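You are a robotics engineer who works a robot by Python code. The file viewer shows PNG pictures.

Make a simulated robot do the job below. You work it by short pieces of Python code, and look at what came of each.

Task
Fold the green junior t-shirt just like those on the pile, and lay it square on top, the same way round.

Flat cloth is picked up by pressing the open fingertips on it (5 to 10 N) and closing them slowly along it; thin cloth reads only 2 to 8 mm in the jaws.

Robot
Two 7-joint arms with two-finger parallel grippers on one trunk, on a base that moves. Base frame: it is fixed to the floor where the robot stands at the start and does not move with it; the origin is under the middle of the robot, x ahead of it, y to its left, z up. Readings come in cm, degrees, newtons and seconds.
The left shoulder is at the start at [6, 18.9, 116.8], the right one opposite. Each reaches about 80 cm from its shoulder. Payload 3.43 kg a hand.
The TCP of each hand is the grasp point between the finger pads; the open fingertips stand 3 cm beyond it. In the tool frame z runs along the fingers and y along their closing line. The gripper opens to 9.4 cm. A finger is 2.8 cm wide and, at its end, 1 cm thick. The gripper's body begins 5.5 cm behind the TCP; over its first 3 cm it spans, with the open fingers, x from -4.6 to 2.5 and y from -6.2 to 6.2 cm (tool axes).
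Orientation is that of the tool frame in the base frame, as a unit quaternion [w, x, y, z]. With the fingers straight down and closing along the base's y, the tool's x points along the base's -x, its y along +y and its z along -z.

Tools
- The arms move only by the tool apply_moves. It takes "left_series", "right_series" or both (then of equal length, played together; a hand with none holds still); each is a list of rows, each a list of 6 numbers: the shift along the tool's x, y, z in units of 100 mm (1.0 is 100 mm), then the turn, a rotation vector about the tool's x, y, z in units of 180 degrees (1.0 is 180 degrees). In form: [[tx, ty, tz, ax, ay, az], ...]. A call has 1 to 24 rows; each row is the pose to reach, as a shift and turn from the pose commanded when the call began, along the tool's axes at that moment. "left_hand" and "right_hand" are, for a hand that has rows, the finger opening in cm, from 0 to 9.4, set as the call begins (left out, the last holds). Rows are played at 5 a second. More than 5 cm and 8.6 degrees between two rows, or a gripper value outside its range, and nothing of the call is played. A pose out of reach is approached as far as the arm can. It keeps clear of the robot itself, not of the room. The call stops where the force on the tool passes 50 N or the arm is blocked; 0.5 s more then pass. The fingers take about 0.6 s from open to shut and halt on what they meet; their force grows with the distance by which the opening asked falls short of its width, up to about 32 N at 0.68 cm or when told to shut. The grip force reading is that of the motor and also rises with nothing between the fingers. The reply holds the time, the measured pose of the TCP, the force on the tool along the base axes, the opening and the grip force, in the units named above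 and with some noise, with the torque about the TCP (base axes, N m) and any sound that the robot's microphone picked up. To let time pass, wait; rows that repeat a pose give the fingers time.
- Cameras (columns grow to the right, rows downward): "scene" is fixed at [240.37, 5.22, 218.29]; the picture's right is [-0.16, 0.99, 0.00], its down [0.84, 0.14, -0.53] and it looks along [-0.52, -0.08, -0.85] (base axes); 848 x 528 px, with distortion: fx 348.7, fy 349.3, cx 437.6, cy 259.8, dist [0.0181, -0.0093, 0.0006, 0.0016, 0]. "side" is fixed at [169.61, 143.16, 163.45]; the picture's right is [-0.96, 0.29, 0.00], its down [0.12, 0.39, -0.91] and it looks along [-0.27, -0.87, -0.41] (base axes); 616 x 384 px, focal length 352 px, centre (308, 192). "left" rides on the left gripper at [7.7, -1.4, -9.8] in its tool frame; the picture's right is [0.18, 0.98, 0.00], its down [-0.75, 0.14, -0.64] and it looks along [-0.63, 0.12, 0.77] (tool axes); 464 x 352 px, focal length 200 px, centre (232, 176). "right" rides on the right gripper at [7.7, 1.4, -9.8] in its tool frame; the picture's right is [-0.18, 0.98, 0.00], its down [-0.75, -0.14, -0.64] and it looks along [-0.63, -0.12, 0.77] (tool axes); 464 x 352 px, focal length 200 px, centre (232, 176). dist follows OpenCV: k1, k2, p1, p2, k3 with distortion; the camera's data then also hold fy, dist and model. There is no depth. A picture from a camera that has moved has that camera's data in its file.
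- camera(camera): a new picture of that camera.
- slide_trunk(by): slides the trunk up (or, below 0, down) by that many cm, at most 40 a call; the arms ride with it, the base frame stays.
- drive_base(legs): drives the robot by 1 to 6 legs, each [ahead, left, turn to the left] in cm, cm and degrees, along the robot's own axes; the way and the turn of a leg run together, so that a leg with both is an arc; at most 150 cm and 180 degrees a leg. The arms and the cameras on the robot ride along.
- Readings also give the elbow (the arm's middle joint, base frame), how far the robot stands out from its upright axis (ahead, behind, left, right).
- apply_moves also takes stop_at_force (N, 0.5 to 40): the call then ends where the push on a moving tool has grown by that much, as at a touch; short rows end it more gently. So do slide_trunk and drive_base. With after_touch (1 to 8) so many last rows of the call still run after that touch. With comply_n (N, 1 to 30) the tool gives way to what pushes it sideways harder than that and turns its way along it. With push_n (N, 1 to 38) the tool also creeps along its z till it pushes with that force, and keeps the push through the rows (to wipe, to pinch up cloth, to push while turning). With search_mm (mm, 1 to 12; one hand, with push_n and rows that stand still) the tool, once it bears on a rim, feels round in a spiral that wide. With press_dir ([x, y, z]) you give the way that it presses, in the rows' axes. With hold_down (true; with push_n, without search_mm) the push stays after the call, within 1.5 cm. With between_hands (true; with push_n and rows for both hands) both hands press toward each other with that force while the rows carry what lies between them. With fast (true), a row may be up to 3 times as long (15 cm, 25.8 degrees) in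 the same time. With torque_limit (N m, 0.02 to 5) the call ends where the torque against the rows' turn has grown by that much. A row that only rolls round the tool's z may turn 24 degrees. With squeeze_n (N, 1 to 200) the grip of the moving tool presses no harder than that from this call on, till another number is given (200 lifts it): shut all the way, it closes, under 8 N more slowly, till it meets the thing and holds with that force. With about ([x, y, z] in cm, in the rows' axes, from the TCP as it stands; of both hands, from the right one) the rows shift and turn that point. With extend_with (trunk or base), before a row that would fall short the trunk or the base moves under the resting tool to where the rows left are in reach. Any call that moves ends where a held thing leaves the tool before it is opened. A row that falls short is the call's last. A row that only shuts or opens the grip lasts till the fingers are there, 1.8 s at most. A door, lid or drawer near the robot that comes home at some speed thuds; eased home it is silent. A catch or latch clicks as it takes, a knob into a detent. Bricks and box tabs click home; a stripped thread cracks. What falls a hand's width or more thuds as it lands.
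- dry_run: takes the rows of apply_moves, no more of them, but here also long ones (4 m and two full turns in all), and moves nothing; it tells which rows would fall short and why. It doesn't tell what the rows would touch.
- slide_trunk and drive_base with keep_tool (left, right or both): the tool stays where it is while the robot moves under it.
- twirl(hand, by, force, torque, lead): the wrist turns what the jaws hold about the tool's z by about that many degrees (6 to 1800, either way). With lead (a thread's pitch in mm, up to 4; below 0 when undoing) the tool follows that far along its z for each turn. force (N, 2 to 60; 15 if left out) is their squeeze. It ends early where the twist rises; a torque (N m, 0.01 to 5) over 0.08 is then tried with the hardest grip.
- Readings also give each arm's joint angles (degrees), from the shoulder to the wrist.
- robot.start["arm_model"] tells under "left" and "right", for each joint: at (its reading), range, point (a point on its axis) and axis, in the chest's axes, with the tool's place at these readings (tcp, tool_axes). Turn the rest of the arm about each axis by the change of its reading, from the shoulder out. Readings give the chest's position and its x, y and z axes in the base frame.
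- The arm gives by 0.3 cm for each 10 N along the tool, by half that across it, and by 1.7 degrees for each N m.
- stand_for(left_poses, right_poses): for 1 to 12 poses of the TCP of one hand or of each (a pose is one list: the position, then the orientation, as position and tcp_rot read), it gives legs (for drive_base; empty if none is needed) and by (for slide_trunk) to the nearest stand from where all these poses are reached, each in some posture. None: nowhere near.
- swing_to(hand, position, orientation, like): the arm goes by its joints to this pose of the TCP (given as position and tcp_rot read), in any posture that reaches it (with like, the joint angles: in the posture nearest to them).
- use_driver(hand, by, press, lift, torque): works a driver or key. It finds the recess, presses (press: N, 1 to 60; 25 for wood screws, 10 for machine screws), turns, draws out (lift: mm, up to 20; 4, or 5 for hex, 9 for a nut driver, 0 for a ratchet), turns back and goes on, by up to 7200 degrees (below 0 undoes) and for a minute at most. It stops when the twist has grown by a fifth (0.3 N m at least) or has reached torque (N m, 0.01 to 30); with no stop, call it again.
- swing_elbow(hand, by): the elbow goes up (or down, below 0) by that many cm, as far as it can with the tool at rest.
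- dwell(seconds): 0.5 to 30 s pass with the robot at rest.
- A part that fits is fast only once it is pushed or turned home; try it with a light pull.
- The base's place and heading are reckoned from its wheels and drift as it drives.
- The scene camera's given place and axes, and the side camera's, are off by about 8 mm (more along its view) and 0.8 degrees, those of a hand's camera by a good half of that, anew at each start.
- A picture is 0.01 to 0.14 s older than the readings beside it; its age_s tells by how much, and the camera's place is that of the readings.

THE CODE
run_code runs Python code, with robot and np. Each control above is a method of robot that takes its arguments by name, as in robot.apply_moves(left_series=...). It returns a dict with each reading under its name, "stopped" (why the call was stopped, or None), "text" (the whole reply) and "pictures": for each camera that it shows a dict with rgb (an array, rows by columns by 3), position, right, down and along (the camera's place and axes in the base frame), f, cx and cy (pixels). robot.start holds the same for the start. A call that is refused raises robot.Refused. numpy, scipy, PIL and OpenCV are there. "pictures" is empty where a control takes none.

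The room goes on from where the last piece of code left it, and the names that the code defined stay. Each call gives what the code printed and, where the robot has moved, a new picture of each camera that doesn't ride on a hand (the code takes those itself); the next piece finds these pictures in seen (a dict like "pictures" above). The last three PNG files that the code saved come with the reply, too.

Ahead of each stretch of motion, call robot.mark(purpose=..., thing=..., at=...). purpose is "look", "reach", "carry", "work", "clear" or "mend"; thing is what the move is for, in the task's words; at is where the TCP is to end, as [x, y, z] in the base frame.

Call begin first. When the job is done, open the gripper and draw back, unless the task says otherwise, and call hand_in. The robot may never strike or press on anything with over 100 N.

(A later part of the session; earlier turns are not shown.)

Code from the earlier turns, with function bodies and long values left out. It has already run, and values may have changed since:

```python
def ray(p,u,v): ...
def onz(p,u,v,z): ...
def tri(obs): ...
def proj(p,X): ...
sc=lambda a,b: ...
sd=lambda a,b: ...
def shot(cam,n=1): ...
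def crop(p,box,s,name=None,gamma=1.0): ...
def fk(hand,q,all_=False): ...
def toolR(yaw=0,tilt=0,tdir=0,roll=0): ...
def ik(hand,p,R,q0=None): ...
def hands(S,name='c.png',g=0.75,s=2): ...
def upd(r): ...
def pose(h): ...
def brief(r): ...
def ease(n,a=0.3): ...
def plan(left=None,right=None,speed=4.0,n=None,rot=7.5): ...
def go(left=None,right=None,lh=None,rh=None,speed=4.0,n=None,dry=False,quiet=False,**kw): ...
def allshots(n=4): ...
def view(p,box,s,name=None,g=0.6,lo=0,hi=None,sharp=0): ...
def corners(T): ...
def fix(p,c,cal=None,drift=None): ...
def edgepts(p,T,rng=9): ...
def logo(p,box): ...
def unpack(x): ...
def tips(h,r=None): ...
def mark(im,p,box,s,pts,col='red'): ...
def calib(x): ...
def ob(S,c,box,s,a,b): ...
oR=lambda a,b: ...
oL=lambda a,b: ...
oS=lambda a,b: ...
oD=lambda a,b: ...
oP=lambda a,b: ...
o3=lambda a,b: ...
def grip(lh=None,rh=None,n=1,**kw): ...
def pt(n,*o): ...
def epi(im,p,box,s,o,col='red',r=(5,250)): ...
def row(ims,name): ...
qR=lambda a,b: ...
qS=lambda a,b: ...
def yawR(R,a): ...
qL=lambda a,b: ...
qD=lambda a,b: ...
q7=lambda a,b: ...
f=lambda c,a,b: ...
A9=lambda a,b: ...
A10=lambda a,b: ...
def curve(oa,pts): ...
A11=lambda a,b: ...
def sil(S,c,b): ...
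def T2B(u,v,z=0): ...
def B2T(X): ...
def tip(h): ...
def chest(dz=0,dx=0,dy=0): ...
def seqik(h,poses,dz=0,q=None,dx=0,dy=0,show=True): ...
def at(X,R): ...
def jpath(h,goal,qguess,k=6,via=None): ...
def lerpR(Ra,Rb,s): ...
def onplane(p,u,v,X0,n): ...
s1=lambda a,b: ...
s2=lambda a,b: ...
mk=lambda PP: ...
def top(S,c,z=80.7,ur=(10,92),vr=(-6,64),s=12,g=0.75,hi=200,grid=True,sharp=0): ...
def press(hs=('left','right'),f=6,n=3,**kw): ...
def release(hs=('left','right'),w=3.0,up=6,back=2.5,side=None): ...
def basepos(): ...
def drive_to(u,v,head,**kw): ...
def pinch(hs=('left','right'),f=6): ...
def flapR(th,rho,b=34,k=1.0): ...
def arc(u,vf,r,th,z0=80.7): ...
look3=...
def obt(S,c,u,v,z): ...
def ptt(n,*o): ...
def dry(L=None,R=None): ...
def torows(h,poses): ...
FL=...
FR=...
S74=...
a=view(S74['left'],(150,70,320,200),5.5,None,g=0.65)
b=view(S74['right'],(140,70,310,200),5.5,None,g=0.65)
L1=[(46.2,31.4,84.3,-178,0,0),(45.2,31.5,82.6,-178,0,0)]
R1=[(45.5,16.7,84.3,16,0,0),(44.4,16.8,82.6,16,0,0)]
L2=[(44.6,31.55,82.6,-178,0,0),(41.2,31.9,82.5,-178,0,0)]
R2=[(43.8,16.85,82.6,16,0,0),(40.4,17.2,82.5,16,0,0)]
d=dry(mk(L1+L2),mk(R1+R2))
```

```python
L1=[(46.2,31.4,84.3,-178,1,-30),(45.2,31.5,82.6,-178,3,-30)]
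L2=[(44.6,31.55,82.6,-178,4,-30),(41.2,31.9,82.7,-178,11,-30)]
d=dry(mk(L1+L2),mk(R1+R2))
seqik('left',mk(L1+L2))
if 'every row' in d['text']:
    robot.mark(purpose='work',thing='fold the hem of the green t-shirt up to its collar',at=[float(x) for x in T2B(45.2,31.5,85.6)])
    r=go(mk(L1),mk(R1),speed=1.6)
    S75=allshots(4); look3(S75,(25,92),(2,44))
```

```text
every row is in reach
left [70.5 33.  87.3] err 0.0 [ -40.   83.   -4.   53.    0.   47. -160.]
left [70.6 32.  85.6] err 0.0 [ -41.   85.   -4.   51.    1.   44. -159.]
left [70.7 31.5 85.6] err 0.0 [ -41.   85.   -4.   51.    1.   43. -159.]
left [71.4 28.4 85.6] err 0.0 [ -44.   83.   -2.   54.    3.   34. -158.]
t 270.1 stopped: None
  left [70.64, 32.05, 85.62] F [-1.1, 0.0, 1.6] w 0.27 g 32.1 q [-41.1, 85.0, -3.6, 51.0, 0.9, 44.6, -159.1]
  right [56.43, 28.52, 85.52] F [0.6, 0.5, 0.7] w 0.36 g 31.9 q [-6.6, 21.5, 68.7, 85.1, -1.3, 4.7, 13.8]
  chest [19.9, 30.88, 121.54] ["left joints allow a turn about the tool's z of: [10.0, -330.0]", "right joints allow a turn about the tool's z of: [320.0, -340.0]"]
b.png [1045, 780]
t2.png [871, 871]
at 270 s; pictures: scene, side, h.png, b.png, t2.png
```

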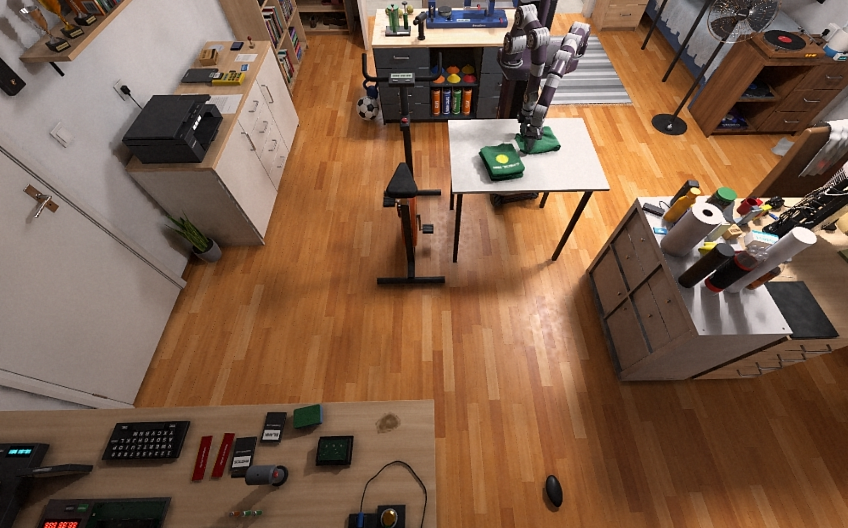

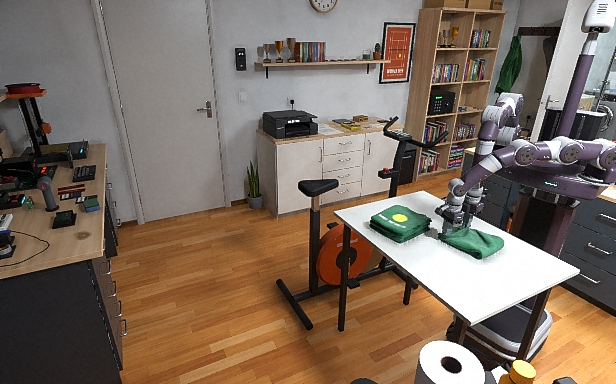

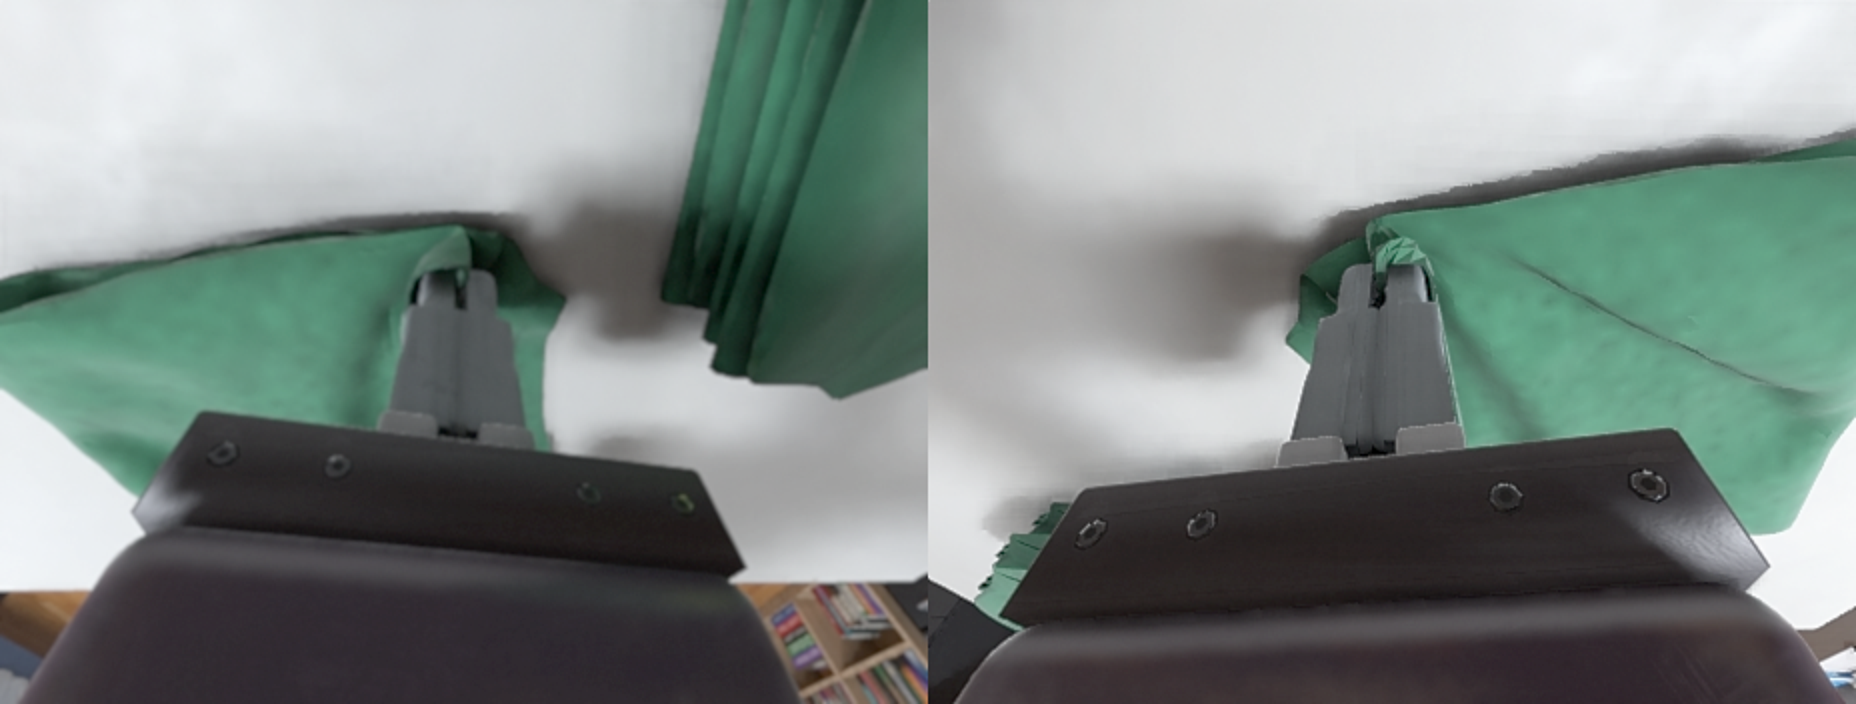

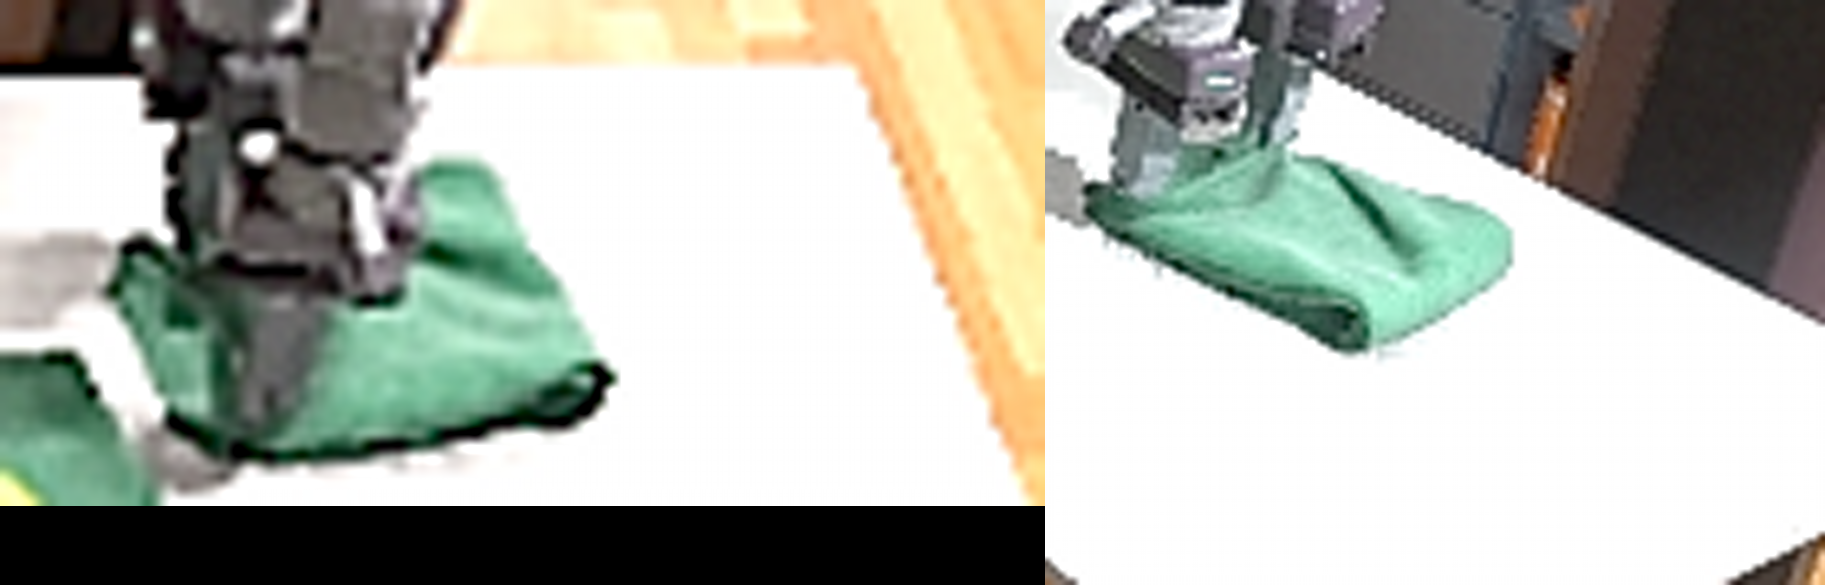

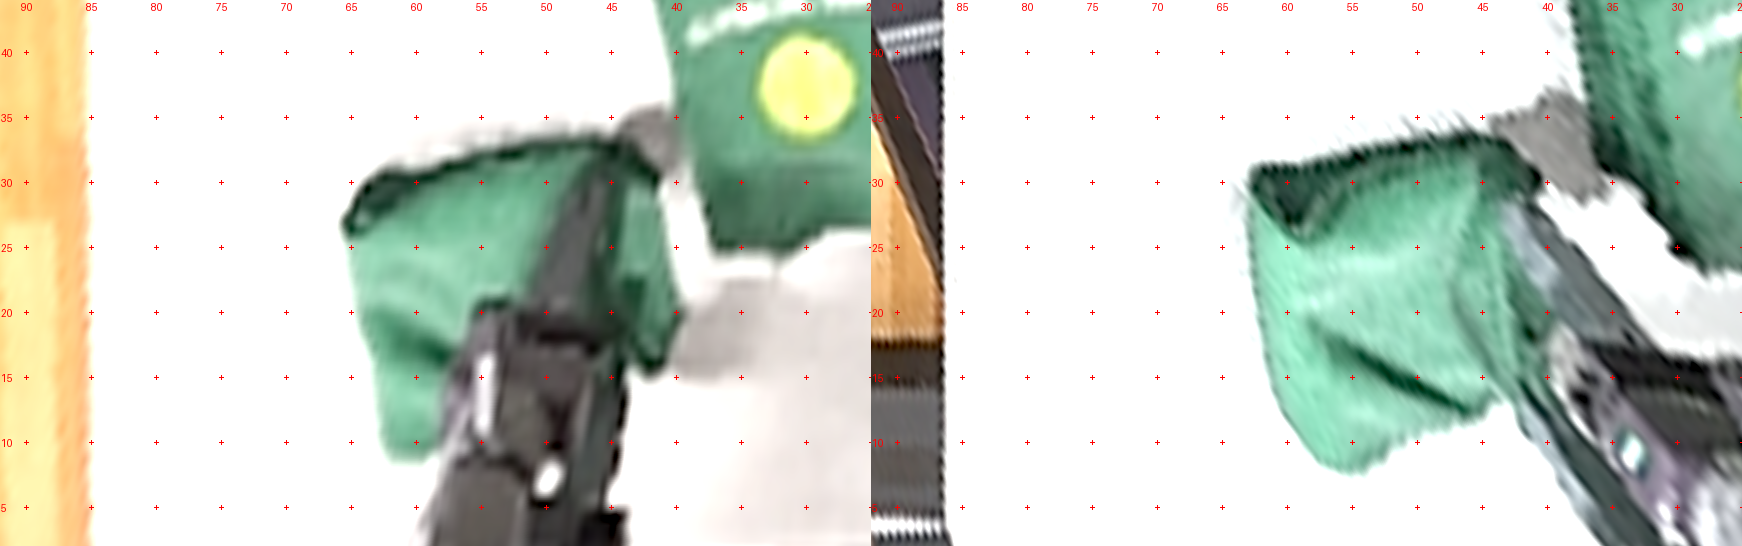

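```python
L2=[(45.1,31.5,82.6,-178,3,-30),(44.9,31.5,82.6,-178,3.3,-30),(44.2,31.6,82.6,-178,4.5,-30),(43.2,31.7,82.6,-178,6.5,-30),(42.2,31.8,82.6,-178,8.7,-30),(41.2,31.9,82.7,-178,11,-30)]
R2=[(44.3,16.8,82.5,16,0,0),(44.1,16.8,82.5,16,0,0),(43.4,16.9,82.5,16,0,0),(42.4,17.0,82.5,16,0,0),(41.4,17.1,82.5,16,0,0),(40.4,17.2,82.5,16,0,0)]
d=dry(mk(L2),mk(R2))
if 'every row' in d['text']:
    robot.mark(purpose='work',thing='lay the hem of the green t-shirt flat',at=[float(x) for x in T2B(41.2,31.9,85.6)])
    r=upd(robot.apply_moves(left_series=torows('left',mk(L2)),right_series=torows('right',mk(R2)),left_hand=1.5,right_hand=1.5)); brief(r)
    S76=allshots(4); look3(S76,(25,92),(2,44))
```

```text
every row is in reach
t 271.7 stopped: None
  left [71.37, 28.31, 85.57] F [-0.4, 0.2, 0.3] w 1.47 g 0.0 q [-44.0, 82.9, -1.6, 53.6, 2.9, 34.2, -158.3]
  right [57.55, 24.69, 85.53] F [0.4, 0.1, 0.2] w 1.47 g 0.1 q [1.6, 21.4, 68.4, 86.7, -1.9, 3.5, 5.6]
  chest [19.9, 30.82, 121.53] ["left joints allow a turn about the tool's z of: [10.0, -330.0]", "right joints allow a turn about the tool's z of: [330.0, -340.0]"]
b.png [1045, 780]
t2.png [871, 871]
at 272 s; pictures: scene, side, h.png, b.png, t2.png
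```

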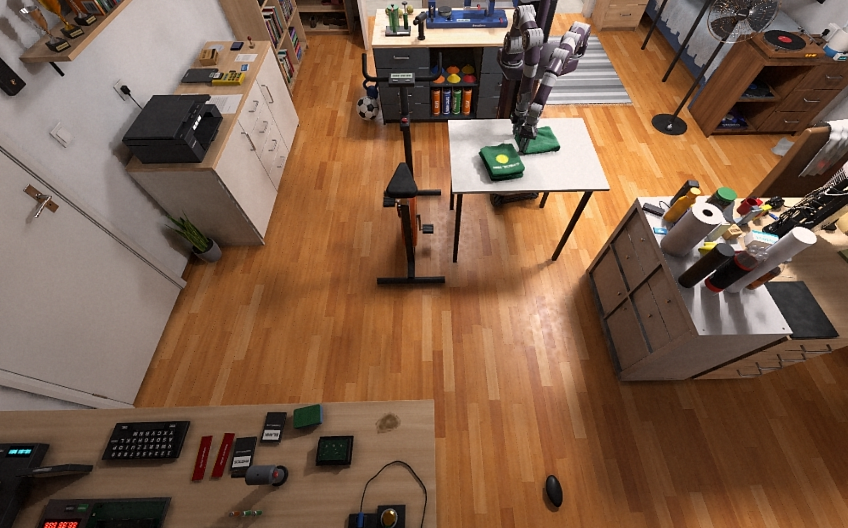

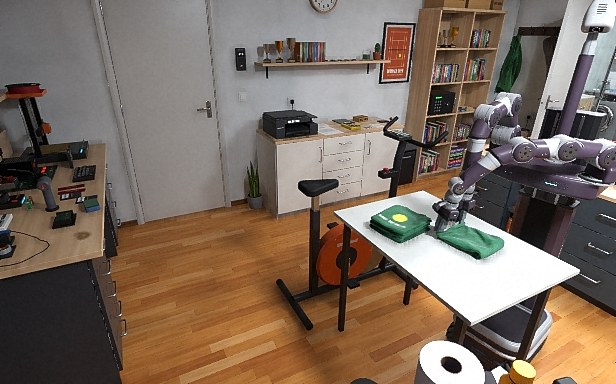

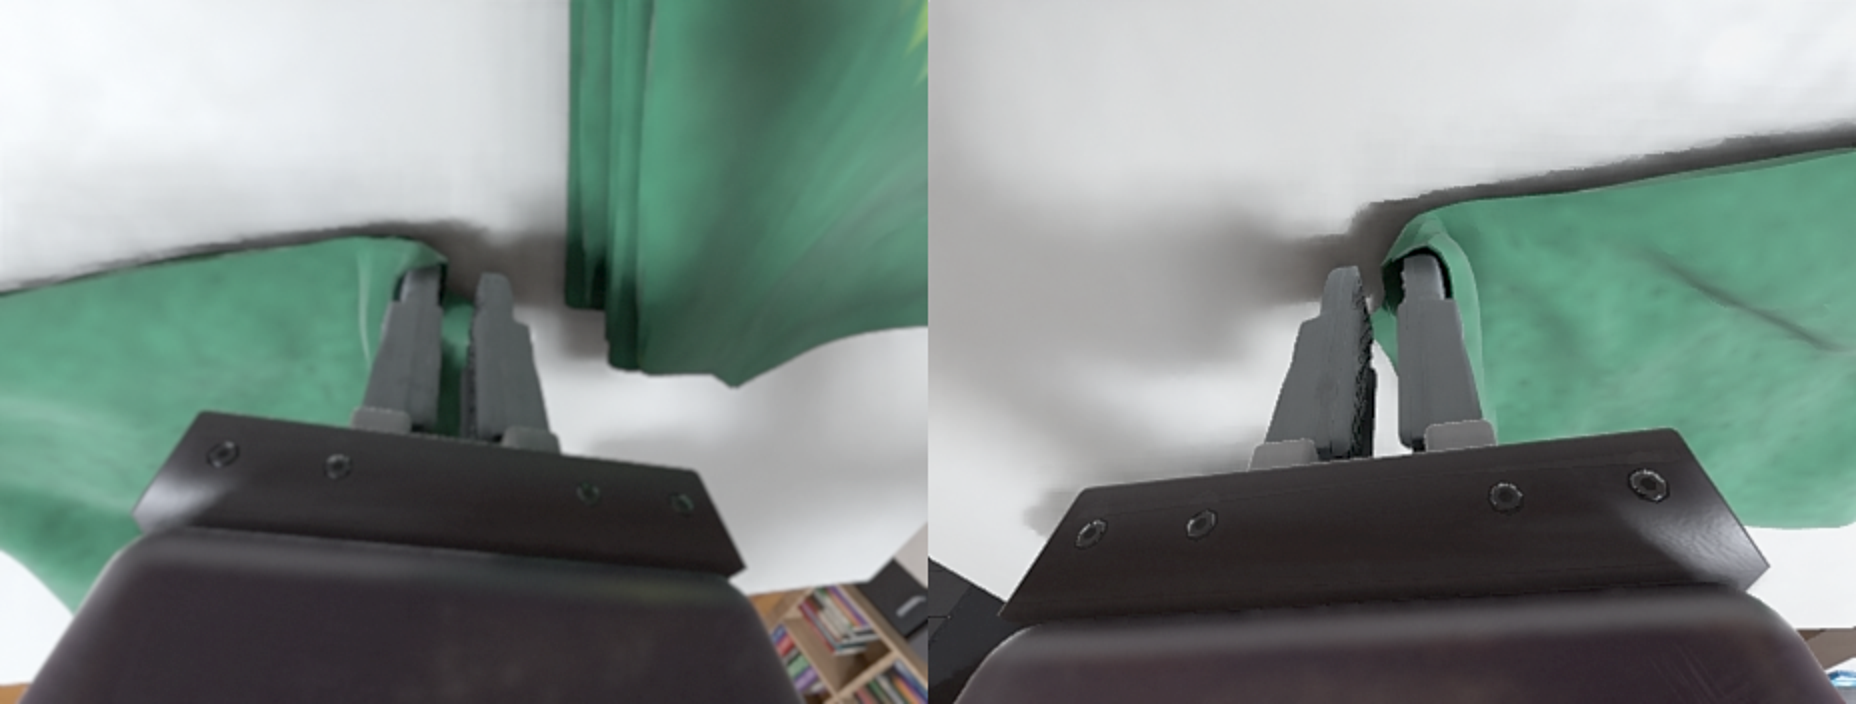

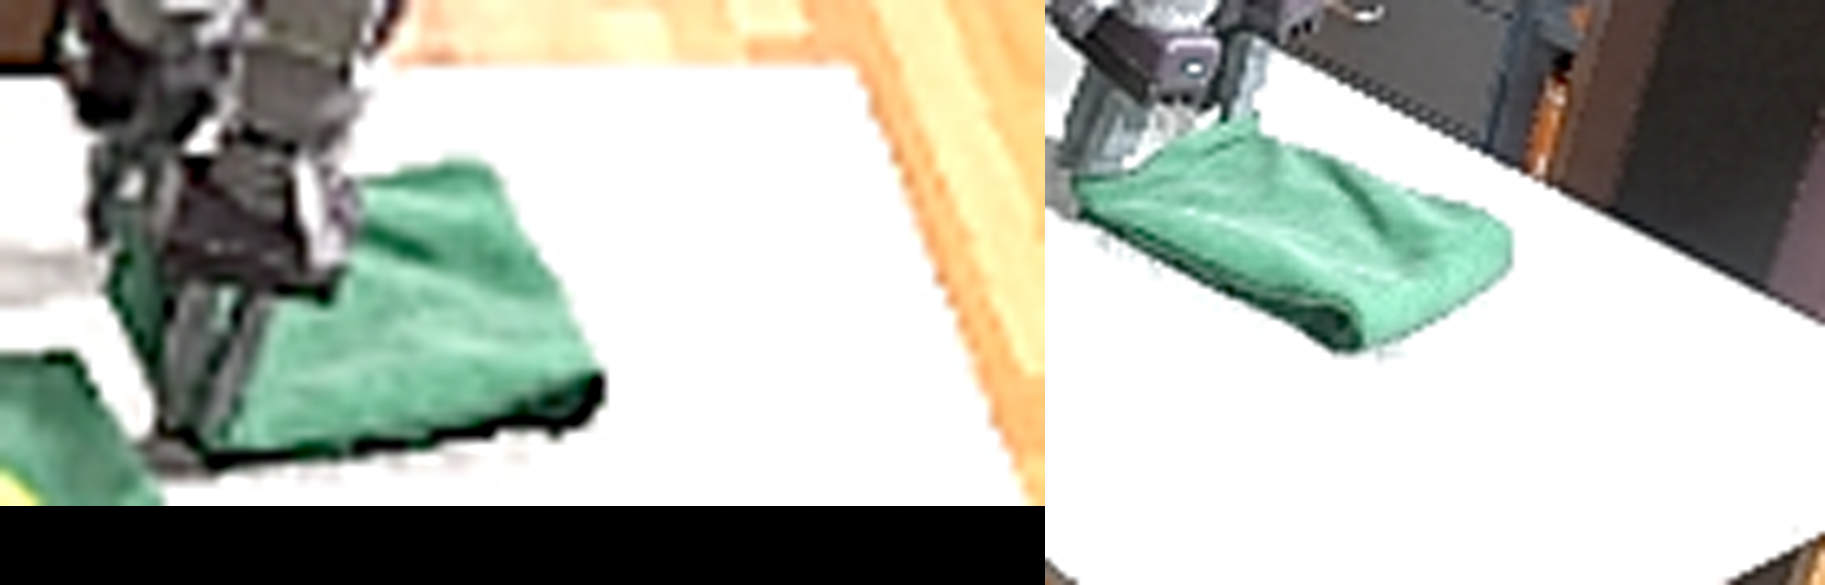

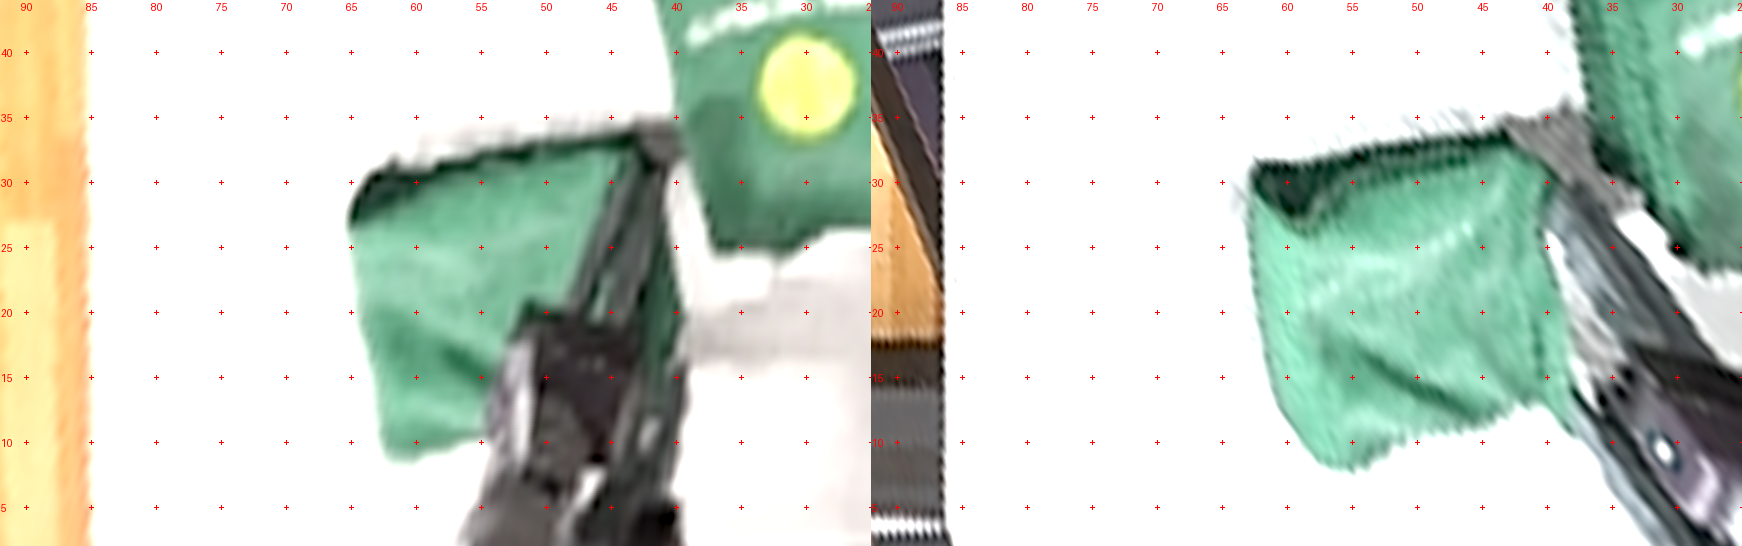

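```python
a=view(S76['left'],(150,90,290,230),6.5,None,g=0.65); b=view(S76['right'],(170,90,310,230),6.5,None,g=0.65); row([a,b],'z.png')
a=view(S76['side'],(428,210,478,250),18,None,g=0.8,hi=220); b=view(S76['scene'],(508,122,548,158),20,None,g=0.7,hi=200,sharp=0.8); row([a,b],'b.png')
a=top(S76,'left',82.6,(34,56),(22,40),40); b=top(S76,'right',82.6,(34,56),(8,26),40)
row([a,b],'t.png')
```

```text
z.png [910, 910]
b.png [900, 800]
t.png [880, 880]
at 272 s; pictures: z.png, b.png, t.png
```

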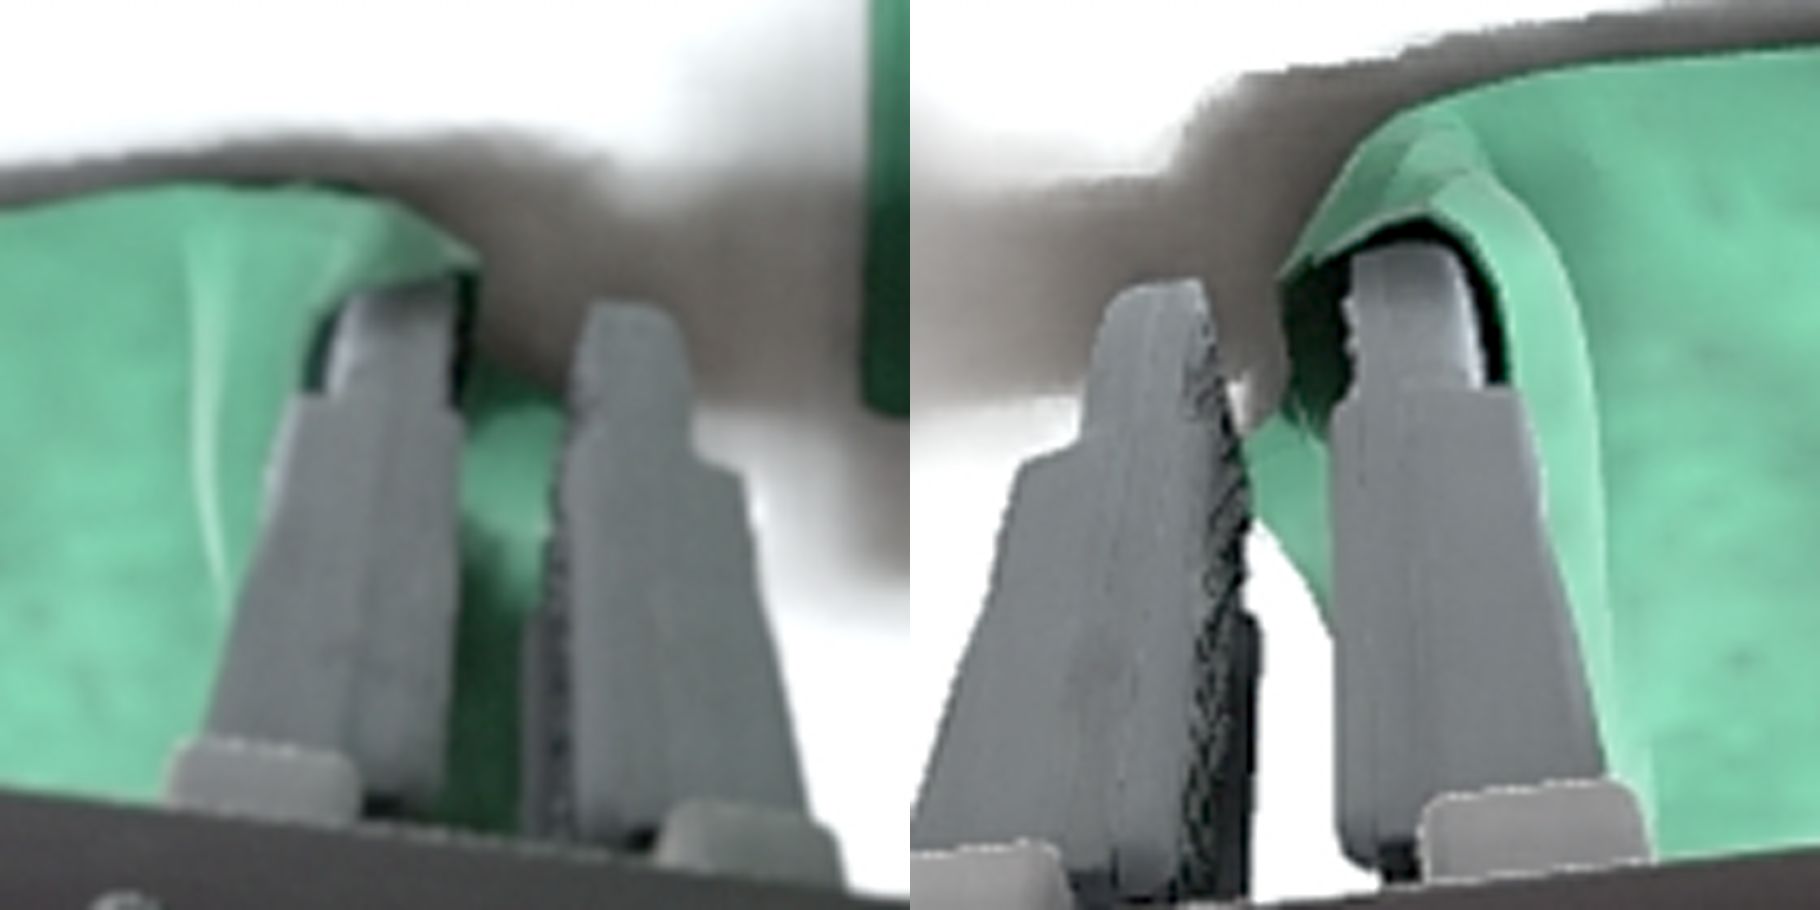

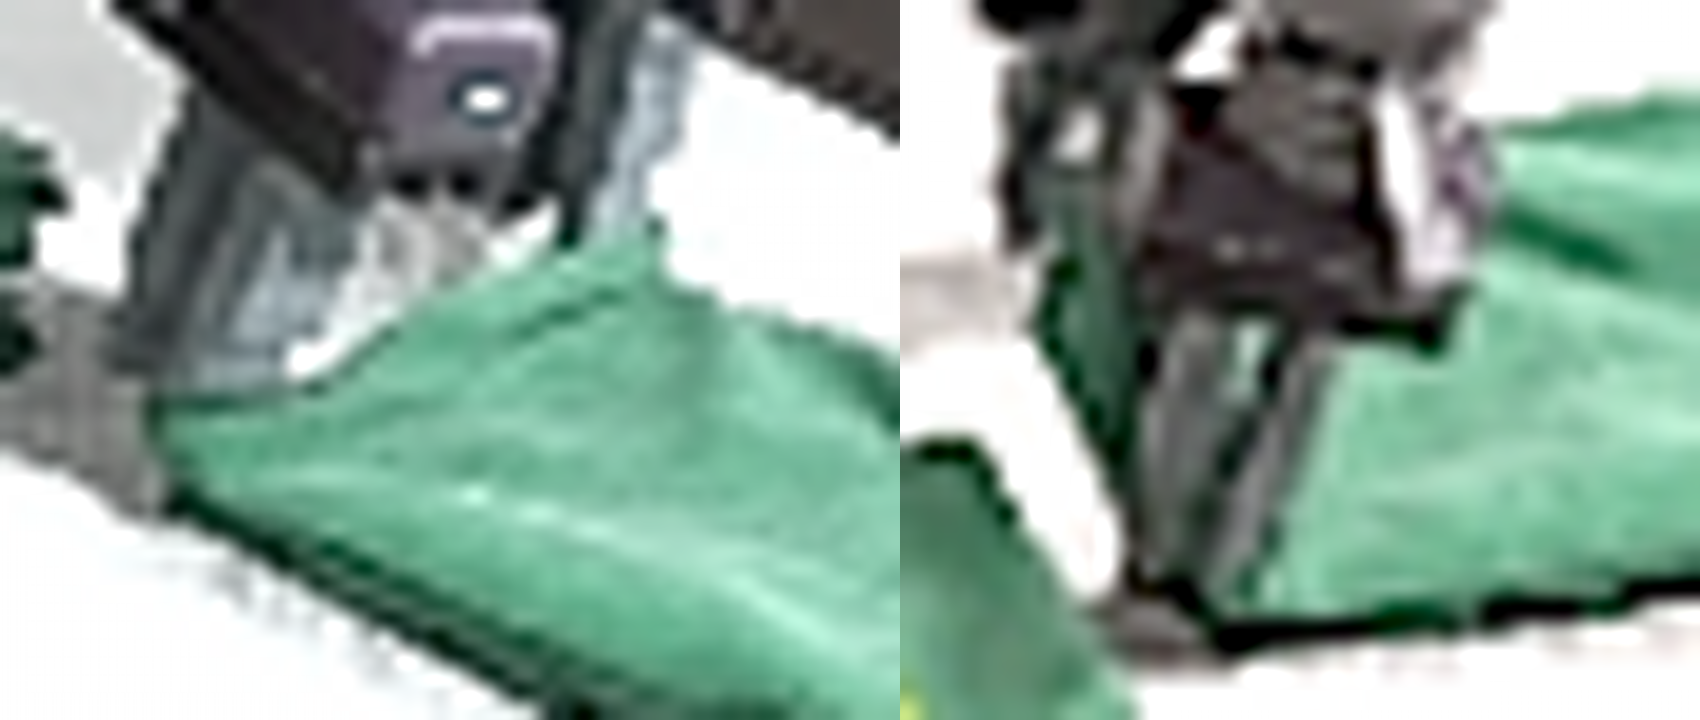

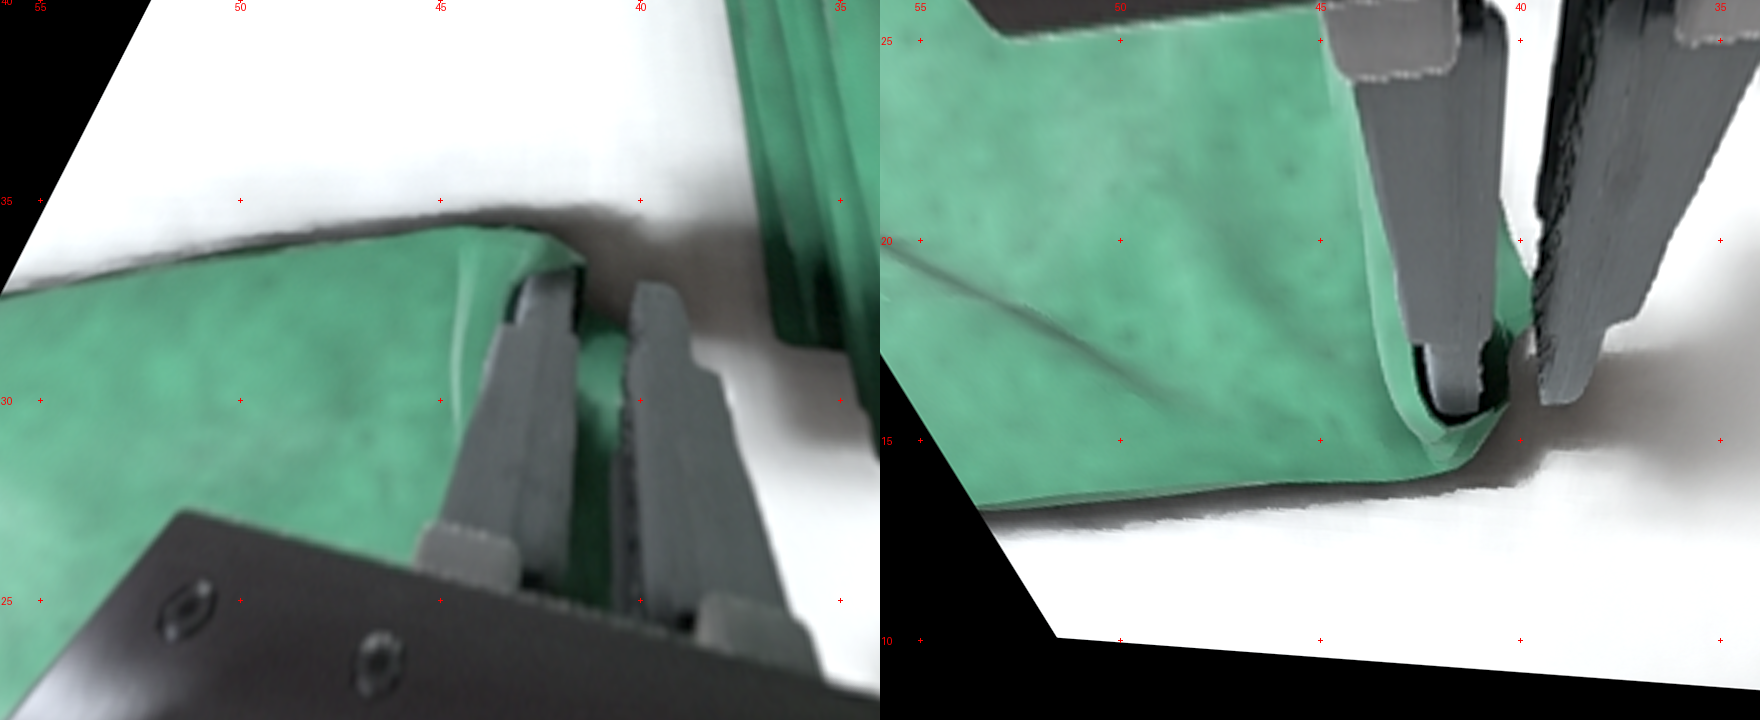

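```python
L=[(40.4,31.95,83.1,-178,13,-30),(39.9,32.0,84.3,-178,14,-30),(39.9,32.0,86.2,-178,13,-30),(41.0,31.8,89,-177,9,-30)]
R=[(39.5,17.3,82.9,16,0,0),(38.8,17.35,84.1,16,0,0),(38.7,17.35,86.2,16,0,0),(39.8,17.2,89,16,0,0)]
d=go(mk(L),mk(R),dry=True,speed=1.3)
if 'every row' in d['text']:
    robot.mark(purpose='clear',thing='hem of the green t-shirt',at=[float(x) for x in T2B(41,31.8,92)])
    r=go(mk(L),mk(R),speed=1.3)
    S77=allshots(4); look3(S77,(25,75),(2,44))
```

```text
7 rows: every row is in reach
t 273.7 stopped: None
  left [71.34, 28.2, 92.02] F [-0.5, 0.0, 0.1] w 1.47 g 0.1 q [-44.3, 74.2, -2.0, 58.5, 1.5, 40.0, -155.5]
  right [57.64, 24.16, 92.01] F [0.0, 0.0, 0.1] w 1.47 g 0.1 q [2.7, 8.6, 64.1, 97.6, -1.3, 9.4, 4.4]
  chest [19.89, 30.85, 121.53] ["left joints allow a turn about the tool's z of: [10.0, -320.0]", "right joints allow a turn about the tool's z of: [170.0, -340.0]"]
b.png [1045, 780]
t2.png [650, 650]
at 274 s; pictures: scene, side, h.png, b.png, t2.png
```

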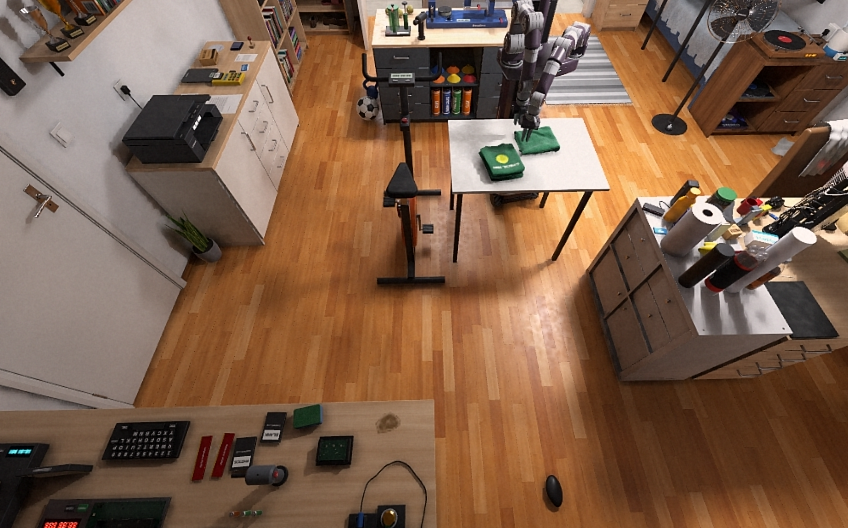

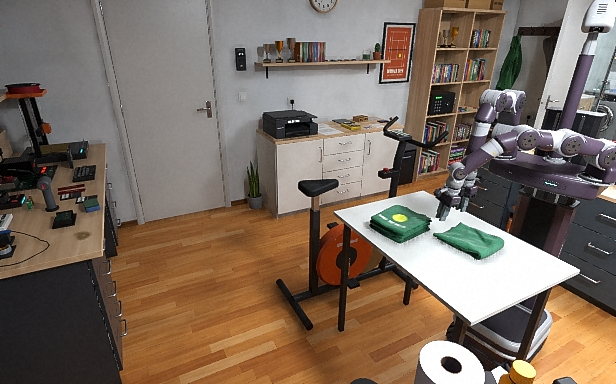

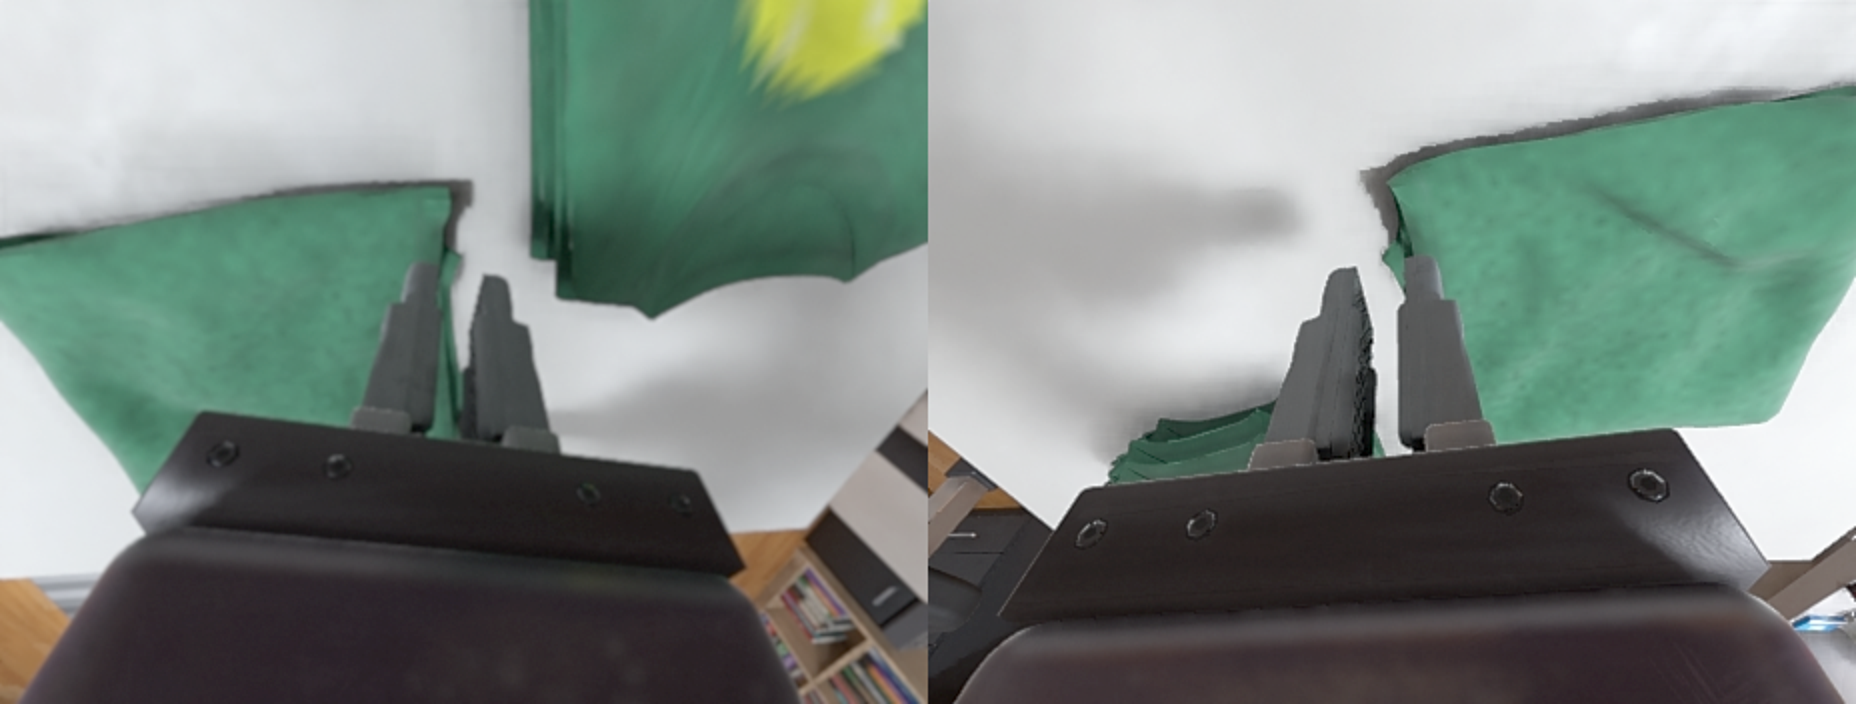

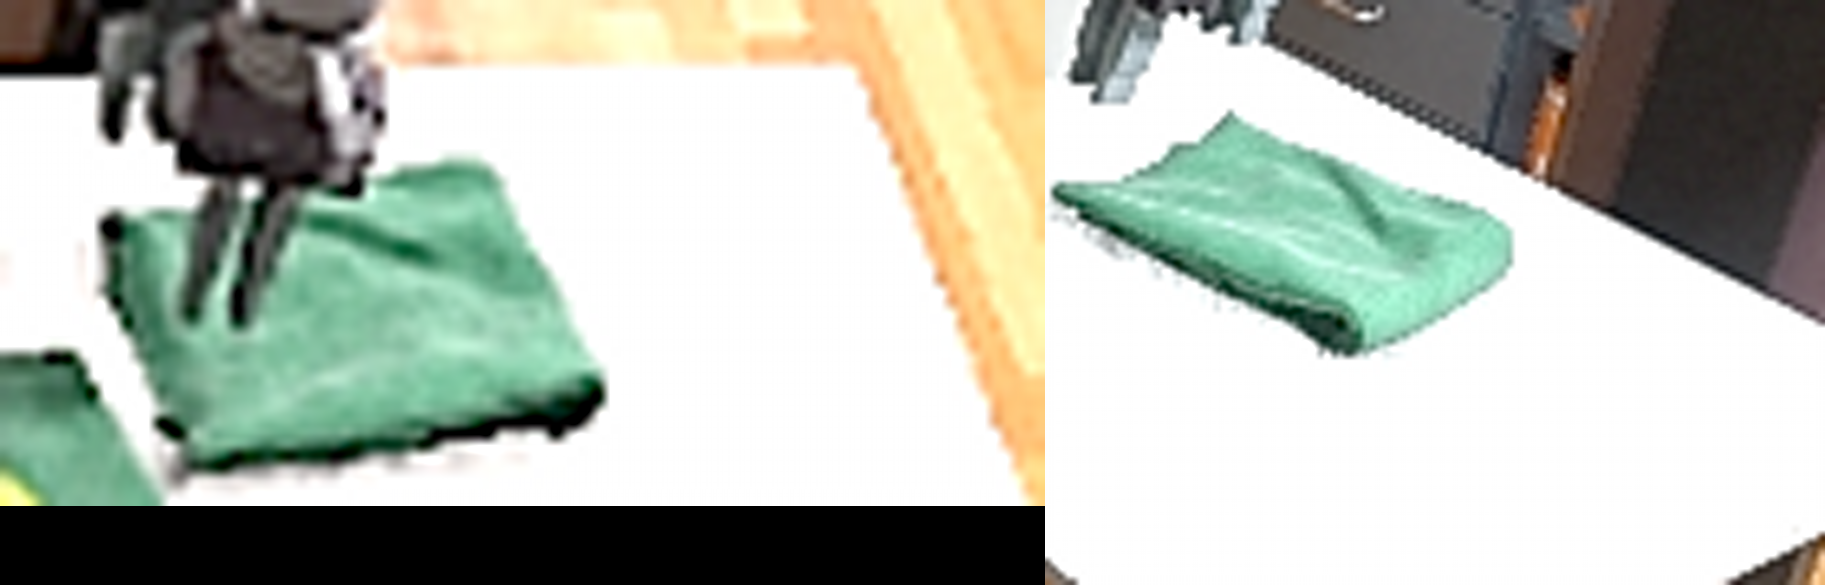

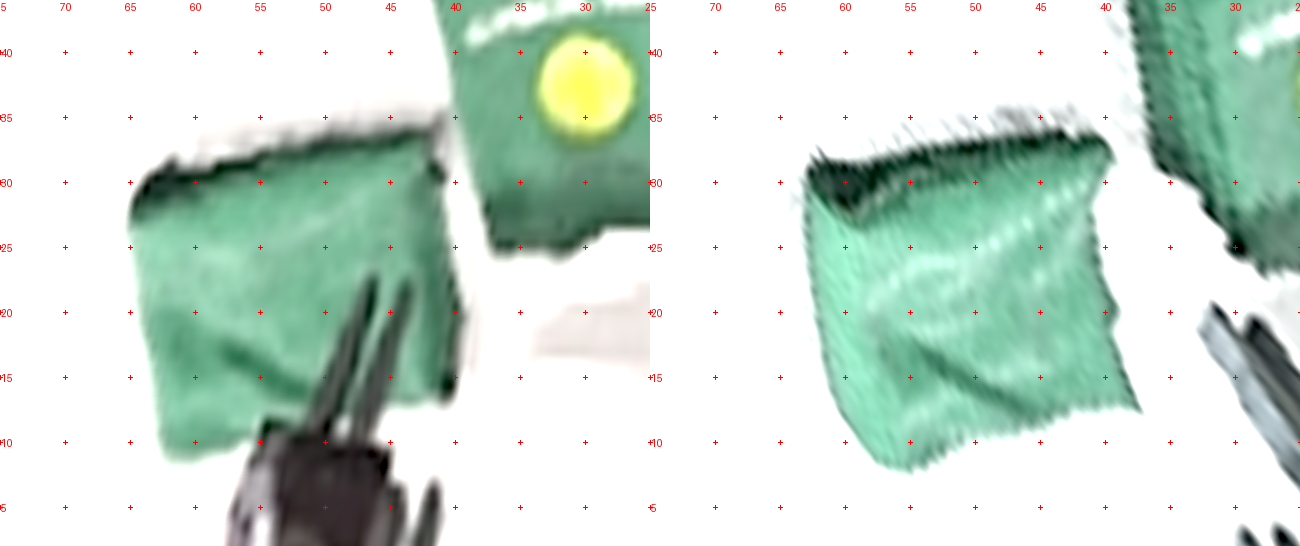

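```python
a=top(S77,'left',82.3,(34,68),(12,40),26); b=top(S77,'right',82.3,(34,68),(8,36),26)
row([a,b],'t.png')
a=top(S77,'scene',82.3,(34,68),(8,38),26); b=top(S77,'side',82.3,(34,68),(8,38),26)
row([a,b],'t2.png')
a=view(S77['left'],(170,80,290,200),7.5,None,g=0.65); b=view(S77['right'],(190,70,310,190),7.5,None,g=0.65); row([a,b],'z.png')
```

```text
t.png [884, 884]
t2.png [884, 884]
z.png [900, 900]
at 274 s; pictures: t.png, t2.png, z.png
```

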